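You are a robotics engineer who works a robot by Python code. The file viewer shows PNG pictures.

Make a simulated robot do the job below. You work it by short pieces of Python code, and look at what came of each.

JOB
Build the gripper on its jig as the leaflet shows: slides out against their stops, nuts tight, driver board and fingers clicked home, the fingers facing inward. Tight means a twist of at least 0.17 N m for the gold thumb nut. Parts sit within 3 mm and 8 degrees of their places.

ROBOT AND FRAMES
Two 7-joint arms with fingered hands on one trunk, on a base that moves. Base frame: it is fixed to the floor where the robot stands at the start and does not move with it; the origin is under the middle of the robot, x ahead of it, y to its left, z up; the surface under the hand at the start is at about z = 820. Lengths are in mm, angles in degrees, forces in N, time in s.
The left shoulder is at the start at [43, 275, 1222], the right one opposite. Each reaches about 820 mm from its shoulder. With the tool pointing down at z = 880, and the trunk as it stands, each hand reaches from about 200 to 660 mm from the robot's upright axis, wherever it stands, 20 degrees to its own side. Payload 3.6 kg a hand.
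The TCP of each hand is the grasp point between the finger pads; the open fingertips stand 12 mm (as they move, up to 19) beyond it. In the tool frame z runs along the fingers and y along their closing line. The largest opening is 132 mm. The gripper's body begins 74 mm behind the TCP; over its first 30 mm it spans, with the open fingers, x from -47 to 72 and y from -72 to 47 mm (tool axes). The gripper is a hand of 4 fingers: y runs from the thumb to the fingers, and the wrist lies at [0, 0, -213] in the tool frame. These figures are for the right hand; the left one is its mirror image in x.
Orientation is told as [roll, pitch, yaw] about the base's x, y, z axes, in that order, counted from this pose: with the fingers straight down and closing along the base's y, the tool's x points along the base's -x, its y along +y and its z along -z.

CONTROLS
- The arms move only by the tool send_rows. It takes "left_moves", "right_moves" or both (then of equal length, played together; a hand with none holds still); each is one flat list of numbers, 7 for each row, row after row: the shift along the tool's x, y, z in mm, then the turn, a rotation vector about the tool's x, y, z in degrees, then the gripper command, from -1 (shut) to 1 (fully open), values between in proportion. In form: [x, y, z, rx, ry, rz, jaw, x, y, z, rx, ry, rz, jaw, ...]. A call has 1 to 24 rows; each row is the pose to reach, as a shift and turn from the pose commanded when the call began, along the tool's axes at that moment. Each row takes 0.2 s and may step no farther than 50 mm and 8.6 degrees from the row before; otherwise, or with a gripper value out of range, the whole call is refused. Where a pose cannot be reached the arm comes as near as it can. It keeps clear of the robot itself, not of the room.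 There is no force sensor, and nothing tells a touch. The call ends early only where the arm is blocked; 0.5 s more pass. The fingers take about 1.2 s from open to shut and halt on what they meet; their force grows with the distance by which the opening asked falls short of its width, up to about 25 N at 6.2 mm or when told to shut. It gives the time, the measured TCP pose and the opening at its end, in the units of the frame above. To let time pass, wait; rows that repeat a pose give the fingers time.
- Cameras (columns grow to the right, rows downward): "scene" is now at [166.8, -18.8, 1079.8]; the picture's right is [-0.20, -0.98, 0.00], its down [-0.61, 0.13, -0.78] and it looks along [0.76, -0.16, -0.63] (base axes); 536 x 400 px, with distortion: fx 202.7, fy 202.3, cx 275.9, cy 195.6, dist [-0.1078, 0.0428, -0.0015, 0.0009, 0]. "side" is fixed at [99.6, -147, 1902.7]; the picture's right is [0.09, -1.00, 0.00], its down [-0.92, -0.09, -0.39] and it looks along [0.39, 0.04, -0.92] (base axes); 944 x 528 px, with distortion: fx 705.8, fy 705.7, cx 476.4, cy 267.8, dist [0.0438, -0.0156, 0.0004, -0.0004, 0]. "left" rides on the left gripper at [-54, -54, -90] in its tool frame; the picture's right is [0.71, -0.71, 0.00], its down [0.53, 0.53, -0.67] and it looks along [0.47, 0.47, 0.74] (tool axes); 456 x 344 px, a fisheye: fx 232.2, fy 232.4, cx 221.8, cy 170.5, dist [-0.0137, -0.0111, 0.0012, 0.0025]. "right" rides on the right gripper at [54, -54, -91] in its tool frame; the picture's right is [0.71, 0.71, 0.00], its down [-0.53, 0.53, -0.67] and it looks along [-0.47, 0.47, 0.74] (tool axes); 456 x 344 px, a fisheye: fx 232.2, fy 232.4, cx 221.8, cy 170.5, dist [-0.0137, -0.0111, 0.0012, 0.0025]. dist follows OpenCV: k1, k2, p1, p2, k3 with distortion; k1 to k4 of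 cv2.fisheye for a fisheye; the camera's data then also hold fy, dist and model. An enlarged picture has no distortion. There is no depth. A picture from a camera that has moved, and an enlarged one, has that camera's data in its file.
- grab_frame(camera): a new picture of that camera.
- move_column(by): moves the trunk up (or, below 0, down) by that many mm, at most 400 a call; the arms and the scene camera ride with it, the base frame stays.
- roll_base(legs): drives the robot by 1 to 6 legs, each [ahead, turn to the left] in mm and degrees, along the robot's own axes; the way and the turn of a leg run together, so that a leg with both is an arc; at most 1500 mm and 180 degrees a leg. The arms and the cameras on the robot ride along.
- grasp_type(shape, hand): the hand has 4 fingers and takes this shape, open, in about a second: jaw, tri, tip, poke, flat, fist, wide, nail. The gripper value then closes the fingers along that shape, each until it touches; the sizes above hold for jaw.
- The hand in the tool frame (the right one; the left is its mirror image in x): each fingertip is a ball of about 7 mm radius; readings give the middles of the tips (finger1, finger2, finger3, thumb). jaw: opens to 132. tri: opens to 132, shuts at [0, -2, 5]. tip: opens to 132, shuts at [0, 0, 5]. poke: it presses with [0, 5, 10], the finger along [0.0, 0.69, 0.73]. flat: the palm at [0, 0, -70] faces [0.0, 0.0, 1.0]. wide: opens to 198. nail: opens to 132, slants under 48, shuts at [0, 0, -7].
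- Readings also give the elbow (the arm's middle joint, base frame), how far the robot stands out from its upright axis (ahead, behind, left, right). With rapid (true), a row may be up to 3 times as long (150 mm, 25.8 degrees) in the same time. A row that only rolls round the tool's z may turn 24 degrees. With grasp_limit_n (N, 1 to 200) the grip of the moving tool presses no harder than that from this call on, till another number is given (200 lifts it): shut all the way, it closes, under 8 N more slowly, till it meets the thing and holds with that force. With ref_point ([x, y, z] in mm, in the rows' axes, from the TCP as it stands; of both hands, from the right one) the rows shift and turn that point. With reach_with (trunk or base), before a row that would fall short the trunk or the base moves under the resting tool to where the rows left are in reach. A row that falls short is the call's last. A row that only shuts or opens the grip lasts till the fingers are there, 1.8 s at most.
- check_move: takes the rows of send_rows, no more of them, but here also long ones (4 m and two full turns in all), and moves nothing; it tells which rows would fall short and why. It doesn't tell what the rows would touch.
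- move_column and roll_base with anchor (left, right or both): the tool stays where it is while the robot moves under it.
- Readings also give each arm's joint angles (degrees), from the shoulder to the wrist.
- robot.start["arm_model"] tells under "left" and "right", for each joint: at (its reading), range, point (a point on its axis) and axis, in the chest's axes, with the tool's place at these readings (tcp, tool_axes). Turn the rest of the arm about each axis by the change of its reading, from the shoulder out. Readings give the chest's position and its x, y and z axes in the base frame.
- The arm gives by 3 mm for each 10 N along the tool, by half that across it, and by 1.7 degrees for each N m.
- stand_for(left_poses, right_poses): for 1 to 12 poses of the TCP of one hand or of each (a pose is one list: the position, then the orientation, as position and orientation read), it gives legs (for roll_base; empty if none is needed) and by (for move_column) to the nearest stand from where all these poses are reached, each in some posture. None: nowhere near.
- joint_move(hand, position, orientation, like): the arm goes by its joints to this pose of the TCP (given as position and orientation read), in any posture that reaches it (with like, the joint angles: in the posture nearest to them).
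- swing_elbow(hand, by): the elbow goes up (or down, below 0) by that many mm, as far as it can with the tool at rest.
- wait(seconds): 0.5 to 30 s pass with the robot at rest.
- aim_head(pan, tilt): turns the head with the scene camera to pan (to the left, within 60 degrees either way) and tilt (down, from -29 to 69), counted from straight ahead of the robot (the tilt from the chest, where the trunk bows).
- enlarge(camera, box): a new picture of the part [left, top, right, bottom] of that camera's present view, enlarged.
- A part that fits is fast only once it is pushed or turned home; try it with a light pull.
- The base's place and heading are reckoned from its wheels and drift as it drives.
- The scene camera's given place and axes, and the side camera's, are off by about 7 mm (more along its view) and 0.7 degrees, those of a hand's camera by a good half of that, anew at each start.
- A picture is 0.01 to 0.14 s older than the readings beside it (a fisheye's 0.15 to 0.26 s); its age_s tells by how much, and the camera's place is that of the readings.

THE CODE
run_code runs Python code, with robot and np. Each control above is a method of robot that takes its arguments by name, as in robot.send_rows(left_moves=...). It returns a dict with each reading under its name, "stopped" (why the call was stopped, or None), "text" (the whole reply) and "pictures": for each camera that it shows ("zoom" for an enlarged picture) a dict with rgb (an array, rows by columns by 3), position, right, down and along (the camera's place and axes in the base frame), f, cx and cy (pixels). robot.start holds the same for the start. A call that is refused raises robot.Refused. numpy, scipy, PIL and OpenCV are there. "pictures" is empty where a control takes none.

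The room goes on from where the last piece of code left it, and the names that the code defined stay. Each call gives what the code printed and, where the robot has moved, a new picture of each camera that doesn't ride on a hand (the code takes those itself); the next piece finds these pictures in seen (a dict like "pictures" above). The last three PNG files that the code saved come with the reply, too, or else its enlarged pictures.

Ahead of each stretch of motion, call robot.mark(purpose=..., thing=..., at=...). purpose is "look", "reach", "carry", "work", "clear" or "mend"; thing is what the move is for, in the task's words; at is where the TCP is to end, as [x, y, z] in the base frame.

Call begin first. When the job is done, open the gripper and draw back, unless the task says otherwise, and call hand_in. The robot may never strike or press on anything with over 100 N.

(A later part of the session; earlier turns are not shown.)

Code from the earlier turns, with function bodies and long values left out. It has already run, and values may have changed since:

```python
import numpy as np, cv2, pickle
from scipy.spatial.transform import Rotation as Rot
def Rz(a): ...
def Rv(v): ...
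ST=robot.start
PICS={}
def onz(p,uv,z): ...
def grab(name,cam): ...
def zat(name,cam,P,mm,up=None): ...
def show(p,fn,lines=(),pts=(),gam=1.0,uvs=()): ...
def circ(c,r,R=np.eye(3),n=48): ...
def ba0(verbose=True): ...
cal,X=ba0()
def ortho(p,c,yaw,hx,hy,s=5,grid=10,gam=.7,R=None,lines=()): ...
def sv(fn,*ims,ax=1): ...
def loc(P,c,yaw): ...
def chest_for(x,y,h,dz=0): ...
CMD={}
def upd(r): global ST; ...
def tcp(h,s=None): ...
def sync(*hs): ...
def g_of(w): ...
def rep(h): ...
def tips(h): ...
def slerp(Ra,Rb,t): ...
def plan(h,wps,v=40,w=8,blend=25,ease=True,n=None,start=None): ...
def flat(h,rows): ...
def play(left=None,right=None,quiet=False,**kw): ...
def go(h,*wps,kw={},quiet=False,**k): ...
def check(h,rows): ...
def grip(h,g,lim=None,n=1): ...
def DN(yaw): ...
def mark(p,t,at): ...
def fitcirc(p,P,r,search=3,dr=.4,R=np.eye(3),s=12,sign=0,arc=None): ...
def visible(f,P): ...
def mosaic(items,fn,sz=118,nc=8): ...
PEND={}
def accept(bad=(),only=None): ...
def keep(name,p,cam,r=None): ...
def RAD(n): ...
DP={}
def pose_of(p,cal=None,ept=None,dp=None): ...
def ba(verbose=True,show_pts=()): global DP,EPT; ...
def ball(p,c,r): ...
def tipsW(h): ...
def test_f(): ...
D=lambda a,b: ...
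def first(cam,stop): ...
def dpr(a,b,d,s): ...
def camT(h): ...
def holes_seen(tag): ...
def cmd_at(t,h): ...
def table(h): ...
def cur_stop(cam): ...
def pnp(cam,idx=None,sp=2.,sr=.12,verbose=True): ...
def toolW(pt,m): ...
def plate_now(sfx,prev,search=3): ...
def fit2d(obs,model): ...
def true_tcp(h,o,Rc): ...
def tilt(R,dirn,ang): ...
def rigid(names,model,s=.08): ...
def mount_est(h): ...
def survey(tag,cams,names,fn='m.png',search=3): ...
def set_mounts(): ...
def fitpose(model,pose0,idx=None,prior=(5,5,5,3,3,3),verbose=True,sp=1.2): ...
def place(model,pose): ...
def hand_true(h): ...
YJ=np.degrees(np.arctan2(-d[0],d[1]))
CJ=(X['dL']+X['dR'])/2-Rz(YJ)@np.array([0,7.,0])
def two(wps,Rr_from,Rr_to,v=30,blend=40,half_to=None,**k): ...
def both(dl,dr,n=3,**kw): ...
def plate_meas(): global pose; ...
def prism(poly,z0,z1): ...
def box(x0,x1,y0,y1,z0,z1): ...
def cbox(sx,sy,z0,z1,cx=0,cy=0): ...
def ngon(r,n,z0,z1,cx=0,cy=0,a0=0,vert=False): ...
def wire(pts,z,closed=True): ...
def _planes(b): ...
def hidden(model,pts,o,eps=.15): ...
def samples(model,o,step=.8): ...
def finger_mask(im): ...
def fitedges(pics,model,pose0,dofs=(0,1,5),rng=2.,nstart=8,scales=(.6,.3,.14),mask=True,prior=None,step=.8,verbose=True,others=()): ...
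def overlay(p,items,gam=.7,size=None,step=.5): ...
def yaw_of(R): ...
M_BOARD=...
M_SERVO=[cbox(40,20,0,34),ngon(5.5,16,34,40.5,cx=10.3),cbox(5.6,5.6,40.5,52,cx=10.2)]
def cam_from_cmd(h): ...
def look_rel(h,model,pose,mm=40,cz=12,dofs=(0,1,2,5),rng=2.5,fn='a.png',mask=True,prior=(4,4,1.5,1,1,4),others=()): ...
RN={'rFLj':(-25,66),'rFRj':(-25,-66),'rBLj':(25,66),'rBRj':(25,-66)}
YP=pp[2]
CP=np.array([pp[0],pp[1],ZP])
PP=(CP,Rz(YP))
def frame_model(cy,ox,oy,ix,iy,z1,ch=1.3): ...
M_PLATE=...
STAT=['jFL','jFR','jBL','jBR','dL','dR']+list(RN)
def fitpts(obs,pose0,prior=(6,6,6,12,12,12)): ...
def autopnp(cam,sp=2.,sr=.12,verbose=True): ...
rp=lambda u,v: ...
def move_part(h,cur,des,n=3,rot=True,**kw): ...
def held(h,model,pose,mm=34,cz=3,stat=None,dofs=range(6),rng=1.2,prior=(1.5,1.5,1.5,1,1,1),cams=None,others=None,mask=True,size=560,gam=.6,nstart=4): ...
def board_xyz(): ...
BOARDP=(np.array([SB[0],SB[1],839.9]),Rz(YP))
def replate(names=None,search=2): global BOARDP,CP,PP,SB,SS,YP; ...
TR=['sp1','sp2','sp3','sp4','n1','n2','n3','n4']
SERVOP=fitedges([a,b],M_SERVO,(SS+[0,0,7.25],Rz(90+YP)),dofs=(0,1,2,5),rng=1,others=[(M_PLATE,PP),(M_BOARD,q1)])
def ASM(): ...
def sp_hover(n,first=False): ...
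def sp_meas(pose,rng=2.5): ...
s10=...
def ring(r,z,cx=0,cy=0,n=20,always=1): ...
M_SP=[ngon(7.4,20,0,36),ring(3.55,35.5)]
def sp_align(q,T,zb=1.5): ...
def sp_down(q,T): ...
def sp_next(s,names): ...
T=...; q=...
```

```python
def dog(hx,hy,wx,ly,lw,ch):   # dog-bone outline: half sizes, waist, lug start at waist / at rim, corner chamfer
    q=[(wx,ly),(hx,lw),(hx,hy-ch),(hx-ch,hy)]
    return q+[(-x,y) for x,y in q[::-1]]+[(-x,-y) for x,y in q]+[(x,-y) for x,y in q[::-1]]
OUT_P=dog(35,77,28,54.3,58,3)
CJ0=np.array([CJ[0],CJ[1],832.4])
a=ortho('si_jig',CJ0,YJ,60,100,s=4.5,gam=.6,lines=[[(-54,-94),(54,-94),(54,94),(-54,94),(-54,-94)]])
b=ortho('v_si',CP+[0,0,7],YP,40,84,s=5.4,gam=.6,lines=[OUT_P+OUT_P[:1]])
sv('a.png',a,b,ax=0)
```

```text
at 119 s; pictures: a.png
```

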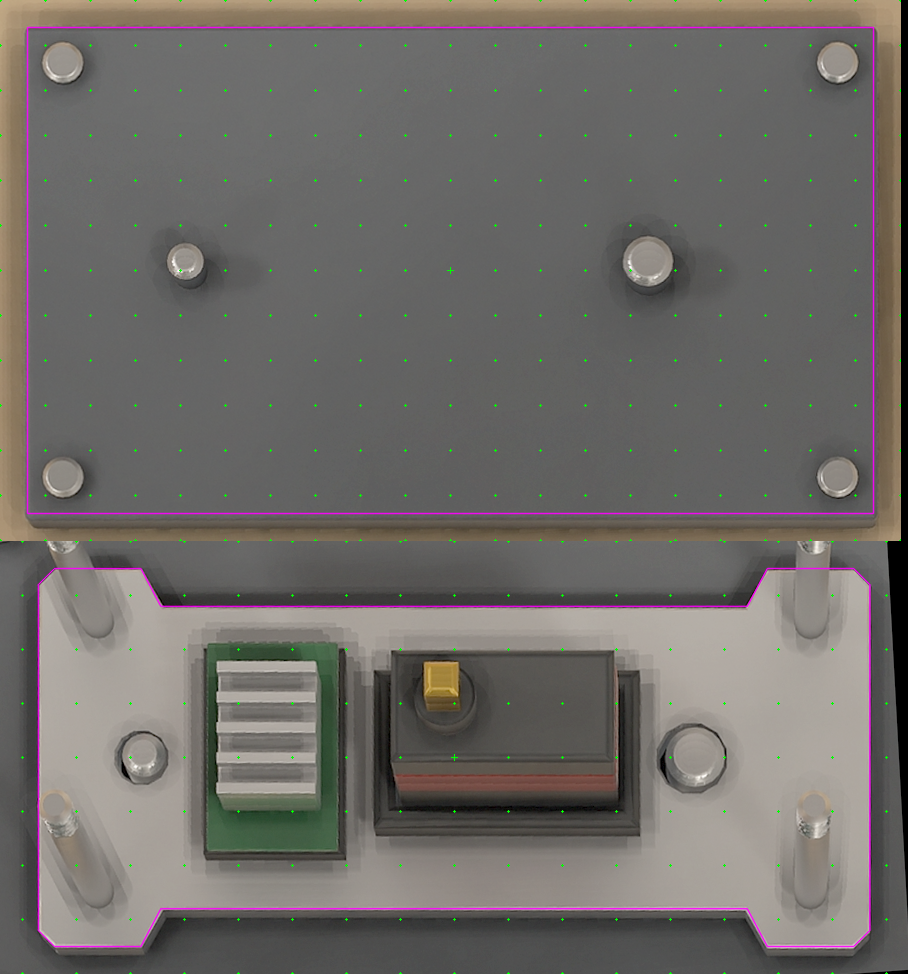

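```python
lib13=r'''
def merge(items,origin):
    out=[]
    for m,(t,R) in items:
        d=t-origin
        for b in m:
            c={k:v for k,v in b.items() if k!='eq'}
            if 'wire' in b: c['wire']=b['wire']@R.T+d
            else: c['poly']=b['poly']@R[:2,:2].T+d[:2]; c['z']=(b['z'][0]+d[2],b['z'][1]+d[2])
            out.append(c)
    return out
def anchor(cam,statics,P,mm=75,occl=(),rng=1.2,mask=True,prior=(1.2,1.2,1.2,1,1,1),fn=None):
    p=zat('anc',cam,P,mm); o=np.array(P,float); M=merge(statics,o)
    t,_=fitedges([p],M,(o,np.eye(3)),dofs=(0,1,2),rng=rng,nstart=3,scales=(.5,.25,.14),prior=prior,step=1.2,others=occl,verbose=False,mask=mask)
    k=p['stop']; d=DP.get(k,np.zeros(6)).copy(); d[:3]-=t-o; DP[k]=d
    Pt=true_tcp(cam,*pose_of(p))[0] if cam in CMD else None
    print('anchor',cam,'shift',o-t,'' if Pt is None else ('true-cmd',Pt-CMD[cam][0]))
    if fn: sv(fn,overlay(p,[(M,(o,np.eye(3)))],size=700,step=1.2))
def held(h,model,pose,mm=34,cz=3,stat=None,dofs=range(6),rng=1.2,prior=(1.5,1.5,1.5,1,1,1),cams=None,others=None,mask=True,size=470,gam=.6,nstart=4,anc=True,fn='a.png',amask=True):
    cams=cams or [h,'scene']; others=ASM() if others is None else others
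    survey('s',[c for c in cams if c!='side'],stat or STAT,search=3.2,fn=None)
    for c in cams:
        if c!='side' and any(PICS[v[0]]['cam']==c for v in PEND.values()): autopnp(c)
    if anc:
        for c in cams:
            if c in CMD: anchor(c,others,pose[0]+[0,0,-15],occl=[(model,pose)],mask=amask)
    P=[zat('h_'+c,c,pose[0]+[0,0,cz],mm*(1.6 if c=='side' else 1.25 if c=='scene' else 1)) for c in cams]
    q=fitedges(P,model,pose,dofs=dofs,rng=rng,prior=prior,nstart=nstart,mask=mask,others=others)
    ims=[overlay(p,[(model,q),(merge(others,CP),(CP,np.eye(3)))],gam=gam,size=size) for p in P]
    ims=[i[:,(i.shape[1]-size)//2:(i.shape[1]+size)//2] for i in ims]
    if fn: sv(fn,*ims)
    return q
'''
open('lib13.py','w').write(lib13); exec(lib13)
def ghost(b): b=dict(b); b['ghost']=True; return b
def nobot(b): b=dict(b); b['nobot']=True; return b
def sides(b): b=dict(b); b['nobot']=True; b['notop']=True; return b
M_JIG=[ghost(cbox(108,188.4,-12,-.1)),wire([(-54,-94.2),(54,-94.2),(54,94.2),(-54,94.2)],0)]+[ring(3.45,1.5,a,b,n=14,always=0) for a in(-46,46) for b in (-86,86)]
JP=(np.array([CJ[0],CJ[1],832.4]),Rz(YJ))
M_PLATE=[nobot(b) for b in frame_model(32.8,19.3,13.0,15.4,9.3,11.4)+frame_model(-10.05,14.5,24.45,10.4,20.4,12.4)]+[sides(ngon(3,16,7,71,cx=a,cy=b)) for a,b in RN.values()]+[ring(2,73.3,a,b,n=12,always=0) for a,b in RN.values()]
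M_PLATE+=[wire(OUT_P,6.8),ghost(cbox(56,154,0,6.6)),ghost(cbox(70,17,0,6.6,cy=66.5)),ghost(cbox(70,17,0,6.6,cy=-66.5))]
SPON=['rBLj']
def ASM(): return [(M_JIG,JP),(M_PLATE,PP),(M_BOARD,BOARDP),(M_SERVO,SERVOP)]+[([ghost(ngon(7.8,12,0,36))],(X[n]-[0,0,66.3],np.eye(3))) for n in SPON]
q=sp_meas(q,rng=1.2); print(q[0]-T)
sv('b.png',overlay('anc',[(merge(ASM(),CP),(CP,np.eye(3)))],size=700,step=1.2))
```

```text
pnp right dp [-1.49  0.12  0.34 -0.05 -0.02  0.05] +- [0.43 0.42 0.44] used {'jFL': 0.4, 'rBLj': 0.4}
   true tcp [338.63 -21.74 943.89] -cmd [0.93 0.35 0.89]
pnp scene dp [-0.11  0.02  0.04  0.   -0.02  0.01] +- [0.19 0.19 0.18] used {'jFL': 0.3, 'jFR': 0.3, 'jBR': 1.3, 'dL': 1.0, 'dR': 1.1, 'rFLj': 1.2, 'rFRj': 0.7, 'rBRj': 0.3}
anchor right shift [-0.37 -0.42  1.1 ] ('true-cmd', array([ 0.57, -0.07,  1.99]))
edgefit [339.58 -22.42 916.55] rpy [-2.28  0.05 -0.  ] moved [-0.38  0.07  0.82  0.15  0.    0.  ] [np.float64(3.38), np.float64(4.12)] [94, 96]
[ 1.88 -0.33 10.6 ]
at 119 s; pictures: a.png, b.png
```

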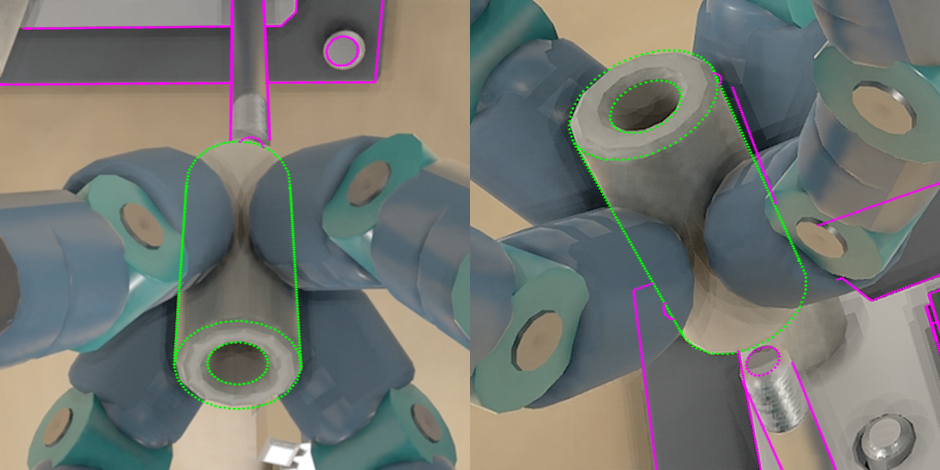

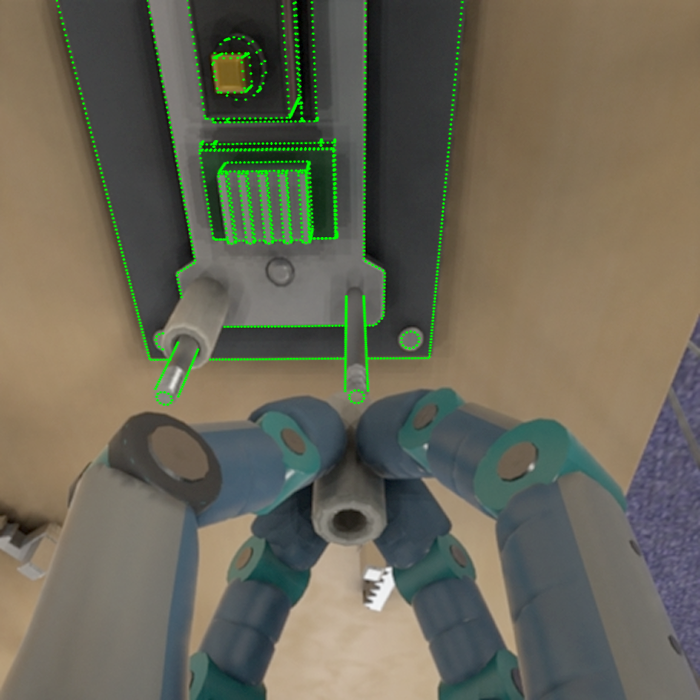

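```python
def sp_align(q,T,zb=1.8):
    des=(np.array([T[0],T[1],T[2]+zb]),np.eye(3)); tl=Rot.from_matrix(q[1]).magnitude()*57.3
    move_part('right',q,des,n=3 if q[0][2]-T[2]>8 else 2,rot=tl>1.2,quiet=True)
    q=sp_meas(des if tl>1.2 else (des[0],q[1]),rng=1.5); print('offset',q[0]-T); return q
_spn=sp_next
def sp_next(s,names):
    P,R=CMD['right']; S=X[s]
    mark('clear','spacer',P+[0,0,65])
    play(right=[(P,R,g_of(21))],quiet=True)
    mark('reach','spacer',[S[0],S[1],857.5])
    go('right',([P[0],P[1],938],None,g_of(26)),([S[0],S[1],930],DN(46)),([S[0],S[1],882],),v=42,blend=22,quiet=True)
    survey('s',['right'],names,search=3.5,fn=None); autopnp('right')
    Pt=hand_true('right')[0]; e=Pt-CMD['right'][0]
    if np.linalg.norm(e)>4.5: print('large offset, stop'); return False
    go('right',(np.array([S[0],S[1],857.8])-e*[.8,.8,1],None,g_of(22)),n=3,quiet=True)
    play(right=[(*CMD['right'],-1)]*2,grasp_limit_n=8); print(tips('right'))
    return 9<ST['right_grip_width']<14
q=sp_align(q,T)
if np.linalg.norm((q[0]-T)[:2])<1.1:
    r=sp_down(q,T); SPON.append('rFLj')
    if abs(ST['right_position'][2]-CMD['right'][0][2])<4.5 and sp_next('sp3',['sp3','sp4','n2','n3','n4','n1']):
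        r=sp_hover('rBRj'); replate(); T=X['rBRj']
        q=sp_meas((np.array([T[0],T[1],913.5]),np.eye(3))); print(q[0]-T)
```

```text
pnp right dp [-1.    0.95  0.8   0.03  0.02 -0.03] +- [0.43 0.46 0.67] used {'jFL': 0.4, 'dL': 0.4}
   true tcp [337.14 -22.3  933.91] -cmd [ 1.34  0.58 -0.27]
pnp scene dp [-0.06  0.04  0.03 -0.01 -0.01  0.01] +- [0.19 0.2  0.18] used {'jFL': 0.5, 'jFR': 0.3, 'jBR': 1.2, 'dL': 1.1, 'dR': 1.5, 'rFRj': 0.7, 'rBLj': 1.6, 'rBRj': 0.2}
anchor right shift [-0.41 -0.24  0.95] ('true-cmd', array([0.92, 0.34, 0.68]))
edgefit [338.15 -21.34 905.04] rpy [ 0.68 -0.3  -0.  ] moved [ 0.45  0.75 -2.71  0.68 -0.3   0.  ] [np.float64(2.76), np.float64(4.24)] [82, 100]
offset [ 0.45  0.75 -0.91]
right t=122.9 P [337.8 -23.9 871.2] o [ 1.5 -1.6 45.8] meas-cmd [ 2.32 -0.5   0.21] [-0.08  0.01 -0.18] w 12.6 q [  71   13  -80  105 -111   87  136]
pnp right dp [ 0.61 -0.25  1.74  0.08  0.05 -0.05] +- [0.24 0.21 0.34] used {'sp3': 1.4, 'sp4': 0.8, 'n2': 1.1, 'n4': 0.5}
   true tcp [ 330.2  -385.92  884.09] -cmd [ 2.33 -1.76  2.09]
right t=129.6 P [ 329.6 -382.9  854.6] o [-0.1 -0.1 45.8] meas-cmd [ 3.59 -0.14 -1.11] [ 0.   -0.14 -0.2 ] w 12.1 q [  51   72  -71  121 -108   73   93]
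[[ 11.8   0.8   5.2]
 [  0.1  11.3   5.4]
 [-11.3   0.3   5.7]
 [ -0.3 -12.2   5.2]]
right t=132.1 P [ 392.8 -150.3  943.5] o [-0.1  0.  45.8] meas-cmd [1.09 2.21 0.5 ] [-0.07 -0.07 -0.2 ] w 0.0 q [  75   35  -71  112 -100   91  122]
plate [364.78 -87.44   1.71] was [364.74 -87.29] 1.72 res [0.14 0.13 0.1  0.06 0.01 0.07 0.01 2.78]
pnp right dp [-1.18  0.71  1.99 -0.16 -0.02  0.05] +- [0.26 0.2  0.21] used {'jFR': 1.3, 'jBR': 0.4, 'dR': 1.5, 'rFRj': 0.7, 'rBLj': 0.8, 'rBRj': 0.2}
   true tcp [ 391.26 -151.45  944.6 ] -cmd [-0.45  1.06  1.6 ]
pnp scene dp [-0.11 -0.07  0.06  0.   -0.   -0.  ] +- [0.18 0.19 0.16] used {'jFL': 0.2, 'jFR': 0.1, 'jBL': 0.6, 'jBR': 1.8, 'dL': 0.8, 'dR': 1.5, 'rFLj': 0.7, 'rFRj': 0.8, 'rBLj': 0.5, 'rBRj': 0.5}
anchor right shift [-0.34  0.42  0.22] ('true-cmd', array([-0.79,  1.48,  1.82]))
edgefit [ 392.29 -157.41  917.36] rpy [-5.33 -7.99  0.37] moved [ 0.56 -4.74  3.86 -5.3  -8.    0.  ] [np.float64(1.6), np.float64(1.02)] [35, 57]
[ 0.56 -4.74 11.41]
at 132 s; pictures: scene, side, m.png, a.png
```

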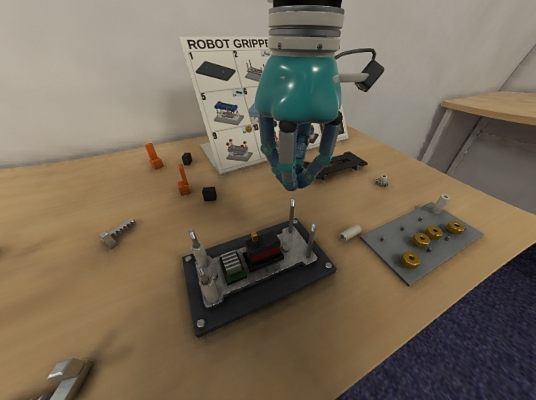

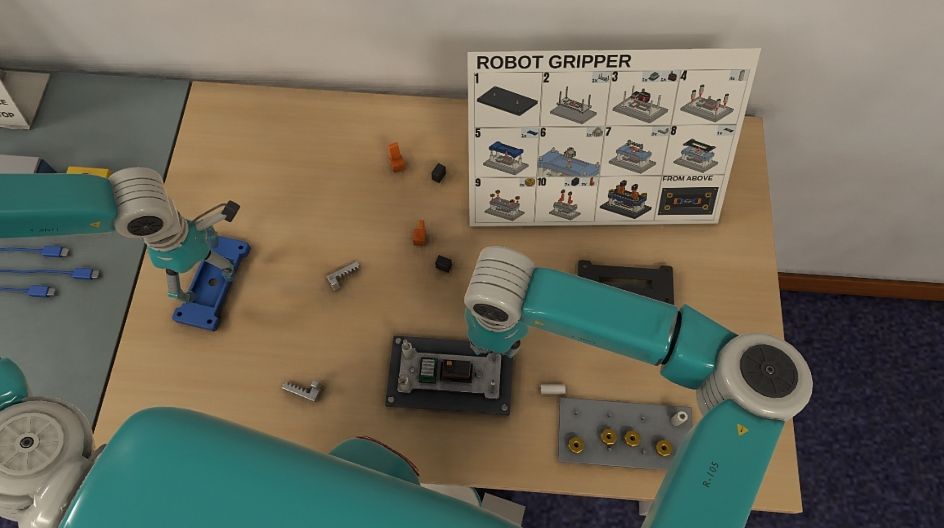

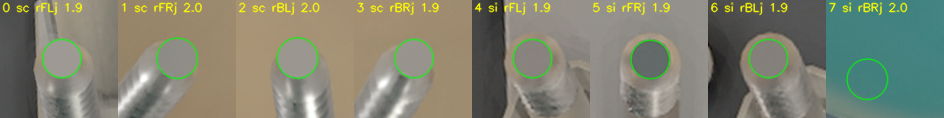

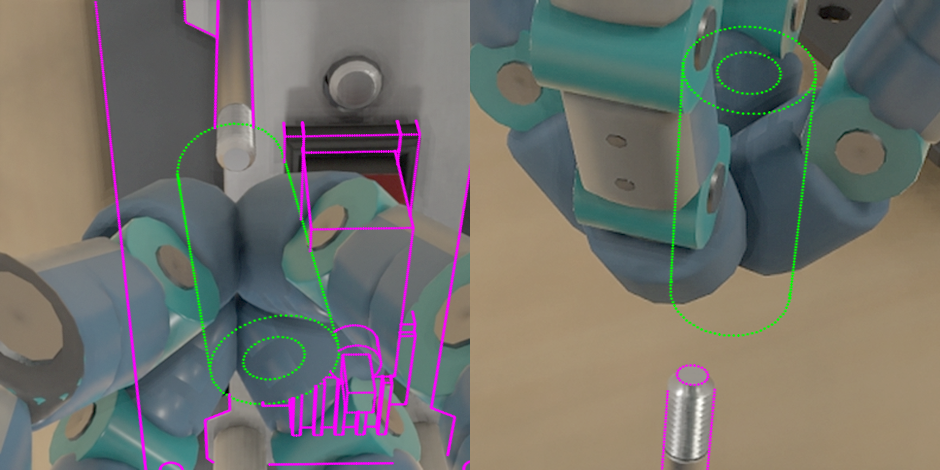

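```python
S0=grab('_','side'); c=onz(S0,(553,389),827.5)[0]; print(c)
a=zat('ly_si','side',[340,-320,827],170); b=zat('ly_sc','scene',c,50,up=1.3)
Ry=Rv([-90,0,0])
M_SPC=[ngon(7.4,20,-18,18),ring(3.55,17.9,always=0),ring(3.55,-17.9,always=0)]
M_SPC[1]['wire'][:,2]=18.01; M_SPC[2]['wire'][:,2]=-18.01
ly=fitedges([zat('t','side',c,60),b],M_SPC,(c,Rz(-3)@Ry),dofs=(0,1,2,5),rng=4)
ax=ly[1][:,2]; print(ax,np.degrees(np.arctan2(-ax[0],ax[1])))
show(a,'a.png',[circ(X[n],4) for n in TR]); sv('b.png',overlay(b,[(M_SPC,ly)]))
```

```text
[ 357.89 -247.3   827.5 ]
edgefit [ 357.43 -245.7   827.55] rpy [-90.    0.    6.1] moved [-0.46  1.6   0.05  0.    0.    9.1 ] [np.float64(3.43), np.float64(3.08)] [172, 172]
[-0.11  0.99  0.  ] 6.100282084629116
at 132 s; pictures: a.png, b.png
```

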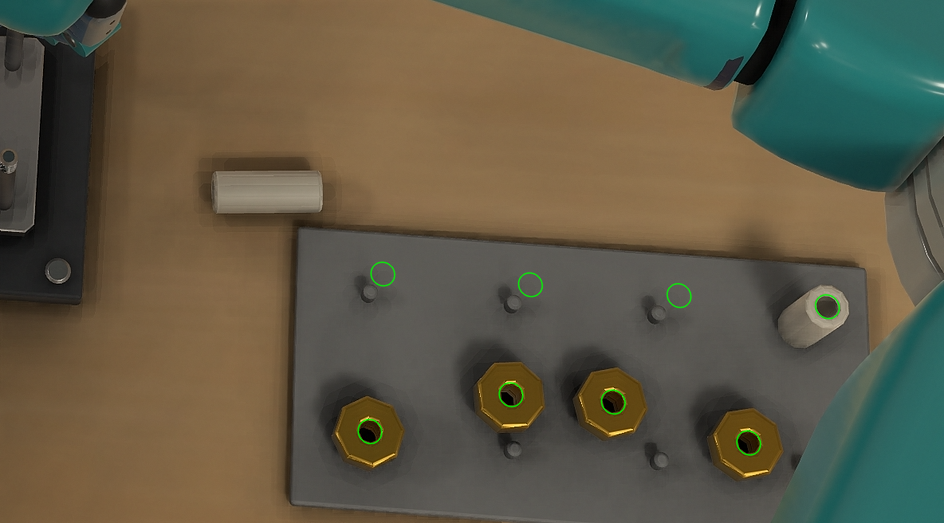

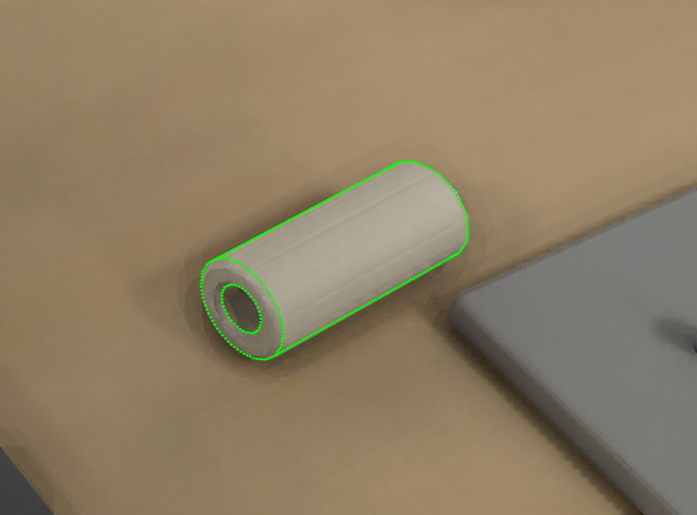

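```python
c=ly[0]; mark('mend','spacer',[c[0],c[1],833])
r=go('right',([c[0]+10,c[1]+15,925],DN(96),g_of(46)),([c[0],c[1],862],),v=36,blend=25,kw=dict(grasp_limit_n=200))
ql,a=look_rel('right',M_SPC,ly,34,0,fn='a.png',prior=(4,4,1.2,1,1,2))
survey('s',['right'],['jFR','jBR','n1','n2','rFRj','rBRj','dR'],search=3.5,fn=None); autopnp('right')
```

```text
right t=134.3 P [ 360.1 -245.1  862.5] o [-0.1 -0.1 96.1] meas-cmd [2.67 0.6  0.5 ] [ 0.11 -0.09  0.1 ] w 46.3 q [  64   50  -79  119 -110   80   64]
edgefit [ 356.79 -247.84  825.7 ] rpy [-90.     0.     6.16] moved [-0.64 -2.14 -1.85  0.    0.    0.06] [np.float64(4.0)] [163]
pnp right dp [ 0.36  1.22  3.07 -0.    0.02 -0.04] +- [0.32 0.41 0.3 ] used {'jFR': 0.1, 'n2': 0.1}
   true tcp [ 359.29 -245.42  863.89] -cmd [1.86 0.28 1.89]
at 134 s; pictures: scene, side, a.png
```

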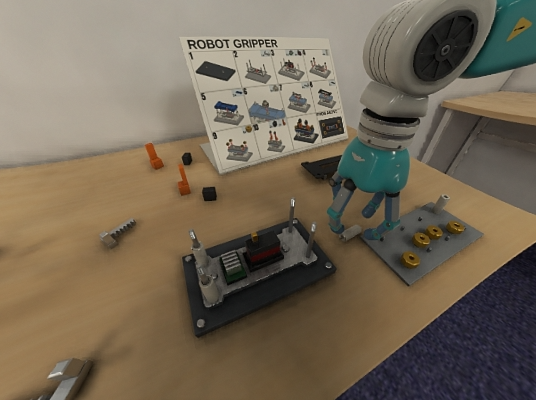

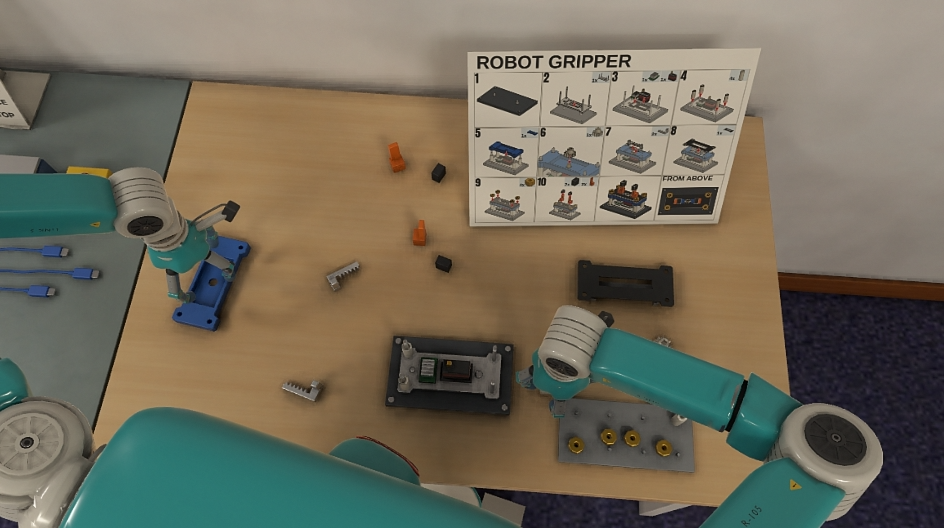

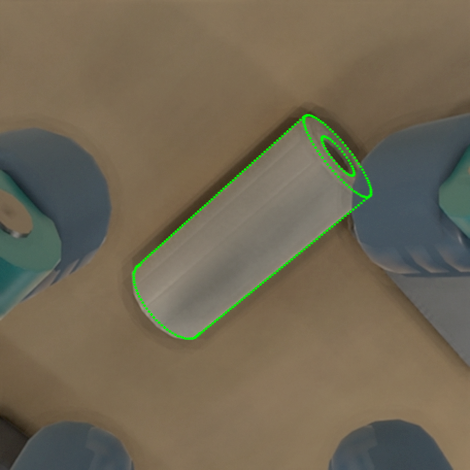

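```python
r=go('right',([356.2,-245.5,831.6],None,g_of(44)),n=4,quiet=True)
r=play(right=[(*CMD['right'],-1)]*2,grasp_limit_n=8); print(tips('right'))
P=CMD['right'][0]
r=go('right',(P+[8,0,9],),([405,-250,840],DN(91)),([410,-250,832.2],),v=16,blend=8); print(tips('right'))
a=zat('t','right',[410,-250,828],32,up=1); b=zat('t2','scene',[410,-250,830],45,up=1.15); sv('a.png',show(a,None),show(b,None))
```

```text
right t=136.8 P [ 358.7 -244.2  833. ] o [-0.4 -0.1 96.1] meas-cmd [2.5 1.3 1.4] [ 0.14 -0.39  0.1 ] w 22.0 q [  62   49  -82  116 -113   77   64]
[[ 25.1   0.1   5.6]
 [ -0.4  17.6   5.4]
 [-22.9  -0.4   4.7]
 [  0.  -13.1   5.3]]
right t=138.4 P [ 412.6 -250.4  832.6] o [-0.3  0.3 91.2] meas-cmd [ 2.6 -0.4  0.4] [-0.29 -0.31  0.2 ] w 19.4 q [  64   45  -80  104 -109   77   60]
[[ 22.7   0.3   3.7]
 [ -0.8  10.9   4. ]
 [-20.1  -0.1   4.4]
 [ -0.5 -11.1   4.8]]
at 138 s; pictures: scene, side, a.png
```

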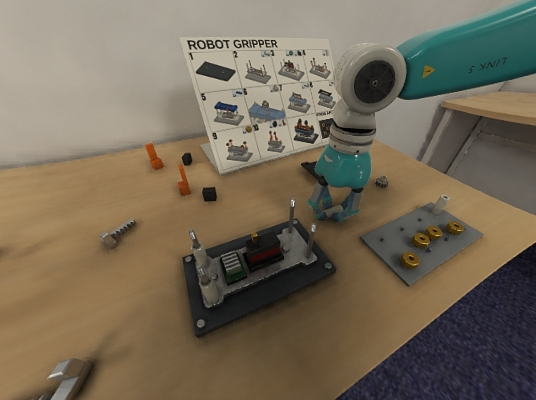

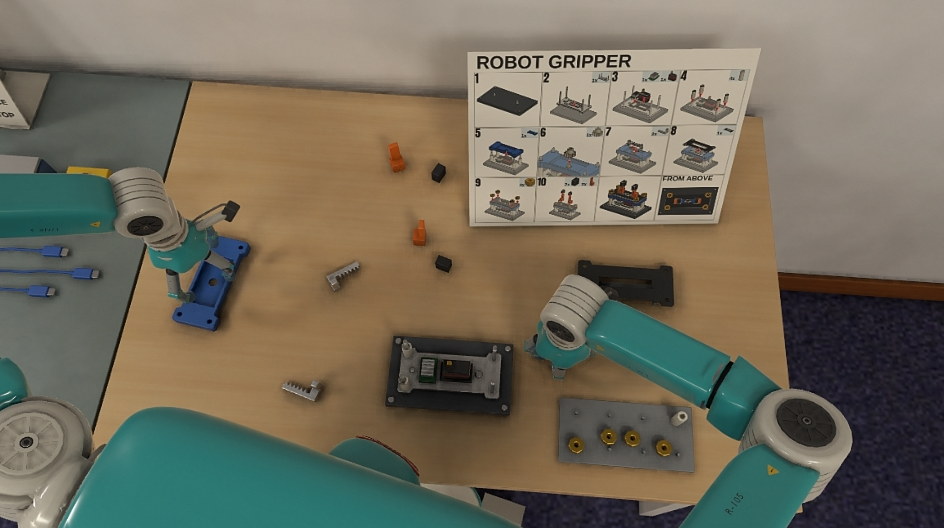

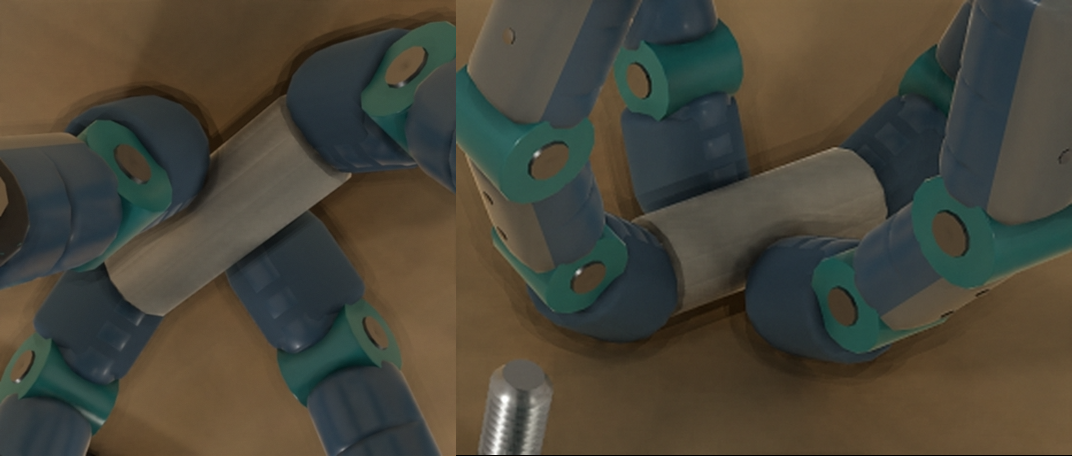

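```python
P,R=CMD['right']
r=play(right=[(P,R,g_of(54))],quiet=True,grasp_limit_n=200)
r=go('right',(P+[0,0,5],DN(136)),w=8.4)
c=np.array([412,-250,827.5]); b=zat('t2','scene',c,45,up=1.15)
ly=fitedges([b],M_SPC,(c,Rz(1)@Ry),dofs=(0,1,5),rng=4)
ql,a=look_rel('right',M_SPC,ly,34,0,fn=None,prior=(4,4,1.2,1,1,2)); sv('a.png',a,overlay(b,[(M_SPC,ly)]))
survey('s',['right'],['jFR','jBR','n1','n2','n3','n4','sp4','rFRj','rBRj','dR'],search=3.5,fn=None); autopnp('right')
```

```text
right t=141.7 P [ 412.1 -249.4  836.7] o [  0.1  -0.1 135.7] meas-cmd [ 2.1  0.6 -0.5] [-0.    0.14 -0.3 ] w 55.8 q [  68   45  -83  104 -106   74   16]
edgefit [ 410.74 -249.73  827.5 ] rpy [-90.     0.     1.84] moved [-1.26  0.27  0.    0.    0.    0.84] [np.float64(2.36)] [144]
edgefit [ 410.24 -250.25  827.6 ] rpy [-90.     0.     4.54] moved [-0.5  -0.52  0.1   0.    0.    2.7 ] [np.float64(4.23)] [134]
pnp right dp [-1.02  0.75  0.96  0.07 -0.02  0.  ] +- [0.22 0.51 0.28] used {'n3': 0.2, 'rBRj': 0.2}
   true tcp [ 411.71 -249.87  836.89] -cmd [ 1.71  0.13 -0.31]
at 142 s; pictures: scene, side, a.png
```

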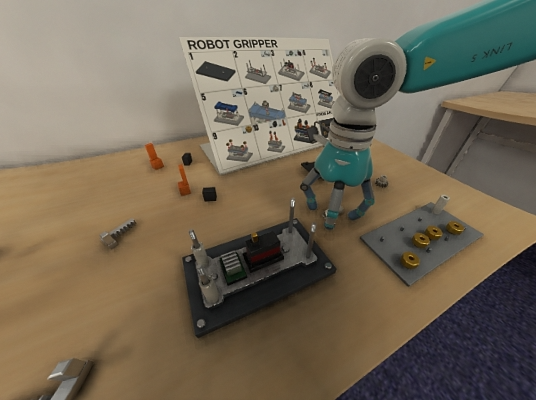

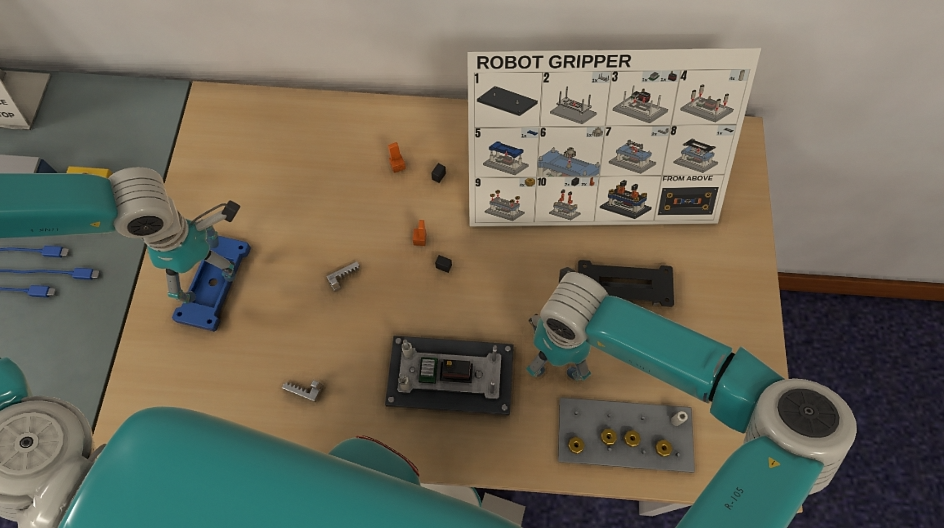

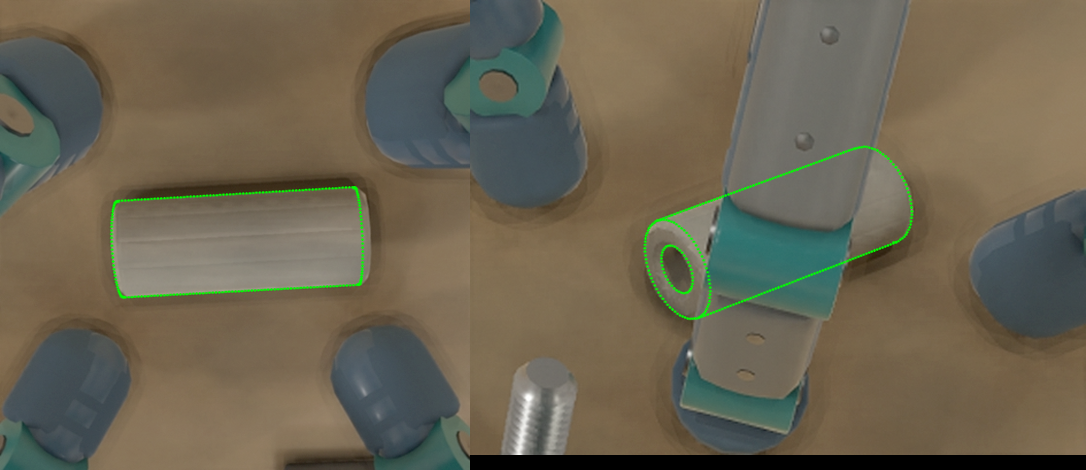

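```python
import inspect
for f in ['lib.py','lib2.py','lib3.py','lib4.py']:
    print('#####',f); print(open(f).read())
print(ST['text'])
print(CMD['right'][0], tips('right'))
grab('r','right'); grab('s','scene'); grab('d','side')
a=zat('z1','right',[410.7,-249.8,827.5],55); b=zat('z2','scene',[410.7,-249.8,827.5],70)
sv('a.png',show(a,None),show(b,None))
sv('b.png',show(PICS['d'],None))
```

```text
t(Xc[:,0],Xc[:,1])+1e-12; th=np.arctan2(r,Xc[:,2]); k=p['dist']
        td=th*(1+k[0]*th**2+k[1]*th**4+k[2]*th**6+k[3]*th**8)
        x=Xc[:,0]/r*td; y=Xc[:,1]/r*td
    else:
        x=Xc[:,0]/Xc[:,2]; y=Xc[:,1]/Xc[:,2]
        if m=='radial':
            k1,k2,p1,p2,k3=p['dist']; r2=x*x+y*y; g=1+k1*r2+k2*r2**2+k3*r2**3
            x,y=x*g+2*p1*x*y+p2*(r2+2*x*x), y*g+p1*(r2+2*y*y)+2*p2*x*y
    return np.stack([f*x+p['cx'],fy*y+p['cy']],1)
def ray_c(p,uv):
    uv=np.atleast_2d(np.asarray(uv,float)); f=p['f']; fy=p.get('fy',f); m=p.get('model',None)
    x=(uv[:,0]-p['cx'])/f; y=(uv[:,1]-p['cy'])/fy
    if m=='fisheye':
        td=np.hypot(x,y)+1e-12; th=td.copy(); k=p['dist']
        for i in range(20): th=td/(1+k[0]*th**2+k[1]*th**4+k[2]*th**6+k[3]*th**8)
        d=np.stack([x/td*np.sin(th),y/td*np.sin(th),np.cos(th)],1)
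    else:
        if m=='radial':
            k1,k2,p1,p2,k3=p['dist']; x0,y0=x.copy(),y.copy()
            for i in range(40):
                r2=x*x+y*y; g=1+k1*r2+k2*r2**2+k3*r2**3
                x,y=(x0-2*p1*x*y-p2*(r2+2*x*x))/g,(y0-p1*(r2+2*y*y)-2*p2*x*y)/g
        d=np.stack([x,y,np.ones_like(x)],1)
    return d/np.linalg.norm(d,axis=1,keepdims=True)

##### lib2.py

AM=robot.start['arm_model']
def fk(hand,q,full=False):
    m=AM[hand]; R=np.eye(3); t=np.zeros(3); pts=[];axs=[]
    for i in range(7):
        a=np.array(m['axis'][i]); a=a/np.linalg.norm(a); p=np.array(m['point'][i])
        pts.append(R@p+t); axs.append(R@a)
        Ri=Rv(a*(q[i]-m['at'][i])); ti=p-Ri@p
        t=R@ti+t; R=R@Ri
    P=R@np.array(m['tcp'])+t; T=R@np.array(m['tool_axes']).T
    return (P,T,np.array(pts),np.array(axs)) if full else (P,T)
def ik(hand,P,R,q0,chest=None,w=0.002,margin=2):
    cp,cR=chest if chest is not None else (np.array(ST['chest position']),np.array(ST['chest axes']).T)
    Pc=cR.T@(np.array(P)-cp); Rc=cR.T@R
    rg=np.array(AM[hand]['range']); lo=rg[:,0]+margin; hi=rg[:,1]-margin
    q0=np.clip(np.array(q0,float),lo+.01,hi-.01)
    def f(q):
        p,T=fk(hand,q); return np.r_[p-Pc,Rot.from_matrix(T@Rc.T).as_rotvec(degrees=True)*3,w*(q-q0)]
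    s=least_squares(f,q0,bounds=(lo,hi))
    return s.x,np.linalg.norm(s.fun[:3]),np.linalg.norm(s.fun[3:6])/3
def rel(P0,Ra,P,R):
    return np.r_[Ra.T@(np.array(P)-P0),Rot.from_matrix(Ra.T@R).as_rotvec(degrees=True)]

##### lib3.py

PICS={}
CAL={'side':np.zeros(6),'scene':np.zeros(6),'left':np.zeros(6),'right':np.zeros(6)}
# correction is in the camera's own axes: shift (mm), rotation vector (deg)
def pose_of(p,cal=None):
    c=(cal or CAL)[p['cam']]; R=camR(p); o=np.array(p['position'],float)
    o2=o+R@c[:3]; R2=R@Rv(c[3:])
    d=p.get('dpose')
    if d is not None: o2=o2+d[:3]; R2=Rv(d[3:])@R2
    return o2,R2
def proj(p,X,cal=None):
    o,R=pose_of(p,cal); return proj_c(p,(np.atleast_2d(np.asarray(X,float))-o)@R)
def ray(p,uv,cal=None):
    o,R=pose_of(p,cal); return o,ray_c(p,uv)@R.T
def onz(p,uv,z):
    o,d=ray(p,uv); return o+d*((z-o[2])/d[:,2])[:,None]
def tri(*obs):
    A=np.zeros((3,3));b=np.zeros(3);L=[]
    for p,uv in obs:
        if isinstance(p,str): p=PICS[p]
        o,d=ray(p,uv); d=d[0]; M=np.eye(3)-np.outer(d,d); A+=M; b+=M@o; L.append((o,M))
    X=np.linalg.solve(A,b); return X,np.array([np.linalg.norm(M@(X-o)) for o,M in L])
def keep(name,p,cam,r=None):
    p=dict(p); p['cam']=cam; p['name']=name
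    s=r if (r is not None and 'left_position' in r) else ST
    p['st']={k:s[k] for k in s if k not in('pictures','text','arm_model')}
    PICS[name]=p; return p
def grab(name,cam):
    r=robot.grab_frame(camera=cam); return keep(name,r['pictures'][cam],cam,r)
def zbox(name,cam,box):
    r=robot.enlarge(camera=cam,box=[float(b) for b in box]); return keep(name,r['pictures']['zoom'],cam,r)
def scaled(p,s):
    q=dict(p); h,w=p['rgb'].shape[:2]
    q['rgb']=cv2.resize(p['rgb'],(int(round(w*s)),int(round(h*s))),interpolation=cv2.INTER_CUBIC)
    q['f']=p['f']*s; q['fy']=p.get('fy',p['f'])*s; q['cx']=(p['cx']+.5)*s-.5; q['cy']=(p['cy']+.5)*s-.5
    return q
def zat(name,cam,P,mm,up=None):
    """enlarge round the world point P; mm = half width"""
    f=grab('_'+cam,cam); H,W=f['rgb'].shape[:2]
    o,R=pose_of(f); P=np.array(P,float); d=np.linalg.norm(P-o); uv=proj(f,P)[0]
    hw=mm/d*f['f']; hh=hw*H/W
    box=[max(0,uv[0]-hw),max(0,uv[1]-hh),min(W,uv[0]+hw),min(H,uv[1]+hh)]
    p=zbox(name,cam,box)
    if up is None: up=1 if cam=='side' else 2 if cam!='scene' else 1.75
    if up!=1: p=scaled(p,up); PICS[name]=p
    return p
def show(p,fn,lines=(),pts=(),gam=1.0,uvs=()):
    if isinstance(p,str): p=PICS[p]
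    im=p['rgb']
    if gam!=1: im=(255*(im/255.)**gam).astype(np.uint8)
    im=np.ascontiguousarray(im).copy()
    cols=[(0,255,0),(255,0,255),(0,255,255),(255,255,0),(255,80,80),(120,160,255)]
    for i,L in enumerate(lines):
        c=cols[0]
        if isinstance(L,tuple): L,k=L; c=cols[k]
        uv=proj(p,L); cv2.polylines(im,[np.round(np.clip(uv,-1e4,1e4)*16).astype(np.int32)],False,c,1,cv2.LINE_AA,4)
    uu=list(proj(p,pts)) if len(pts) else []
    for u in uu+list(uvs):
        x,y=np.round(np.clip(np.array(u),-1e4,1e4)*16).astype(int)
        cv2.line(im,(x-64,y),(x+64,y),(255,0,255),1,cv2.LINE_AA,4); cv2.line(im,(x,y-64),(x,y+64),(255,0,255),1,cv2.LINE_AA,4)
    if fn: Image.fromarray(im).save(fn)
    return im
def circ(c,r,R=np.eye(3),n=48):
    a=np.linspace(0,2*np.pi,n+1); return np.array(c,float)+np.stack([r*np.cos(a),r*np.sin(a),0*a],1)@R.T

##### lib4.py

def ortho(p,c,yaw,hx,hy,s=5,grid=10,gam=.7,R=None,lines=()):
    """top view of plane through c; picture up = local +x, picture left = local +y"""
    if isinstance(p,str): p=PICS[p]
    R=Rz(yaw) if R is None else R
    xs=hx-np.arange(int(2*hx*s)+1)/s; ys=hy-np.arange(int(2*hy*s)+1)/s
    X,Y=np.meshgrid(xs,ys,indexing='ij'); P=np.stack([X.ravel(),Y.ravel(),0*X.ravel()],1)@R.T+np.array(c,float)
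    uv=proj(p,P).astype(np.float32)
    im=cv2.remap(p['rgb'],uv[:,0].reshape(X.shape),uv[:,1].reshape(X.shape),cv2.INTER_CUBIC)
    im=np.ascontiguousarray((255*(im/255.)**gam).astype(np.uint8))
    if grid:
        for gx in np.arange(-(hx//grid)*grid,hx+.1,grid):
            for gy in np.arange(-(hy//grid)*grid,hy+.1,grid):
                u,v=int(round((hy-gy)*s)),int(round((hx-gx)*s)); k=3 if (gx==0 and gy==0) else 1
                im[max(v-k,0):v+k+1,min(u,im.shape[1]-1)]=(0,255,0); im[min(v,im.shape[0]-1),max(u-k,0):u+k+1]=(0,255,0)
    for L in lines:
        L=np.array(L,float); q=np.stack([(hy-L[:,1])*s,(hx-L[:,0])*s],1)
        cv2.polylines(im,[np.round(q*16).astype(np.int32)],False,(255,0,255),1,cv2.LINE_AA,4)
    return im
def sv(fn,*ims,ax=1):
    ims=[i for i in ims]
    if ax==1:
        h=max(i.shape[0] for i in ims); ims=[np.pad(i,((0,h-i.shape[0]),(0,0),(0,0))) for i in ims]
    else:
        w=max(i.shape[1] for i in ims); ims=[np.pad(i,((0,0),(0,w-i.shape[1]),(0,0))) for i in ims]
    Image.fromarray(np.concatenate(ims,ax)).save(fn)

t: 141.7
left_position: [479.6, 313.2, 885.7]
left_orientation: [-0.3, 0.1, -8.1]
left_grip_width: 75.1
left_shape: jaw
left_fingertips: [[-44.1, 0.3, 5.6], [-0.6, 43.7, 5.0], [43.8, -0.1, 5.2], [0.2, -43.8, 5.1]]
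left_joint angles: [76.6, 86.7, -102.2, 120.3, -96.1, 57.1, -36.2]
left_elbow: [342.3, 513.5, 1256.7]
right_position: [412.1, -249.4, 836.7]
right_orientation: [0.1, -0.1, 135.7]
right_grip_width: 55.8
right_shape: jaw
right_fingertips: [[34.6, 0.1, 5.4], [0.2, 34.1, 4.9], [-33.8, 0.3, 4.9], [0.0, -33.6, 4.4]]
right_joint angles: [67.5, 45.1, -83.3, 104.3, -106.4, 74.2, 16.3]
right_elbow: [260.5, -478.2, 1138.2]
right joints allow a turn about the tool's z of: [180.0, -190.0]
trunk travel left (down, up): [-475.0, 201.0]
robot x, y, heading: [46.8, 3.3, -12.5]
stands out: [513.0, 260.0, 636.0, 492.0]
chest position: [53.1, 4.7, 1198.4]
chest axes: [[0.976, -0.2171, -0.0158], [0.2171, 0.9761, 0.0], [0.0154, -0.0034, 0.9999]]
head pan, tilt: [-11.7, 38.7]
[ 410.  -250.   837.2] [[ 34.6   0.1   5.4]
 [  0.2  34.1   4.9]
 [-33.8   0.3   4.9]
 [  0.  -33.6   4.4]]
at 142 s; pictures: a.png, b.png
```

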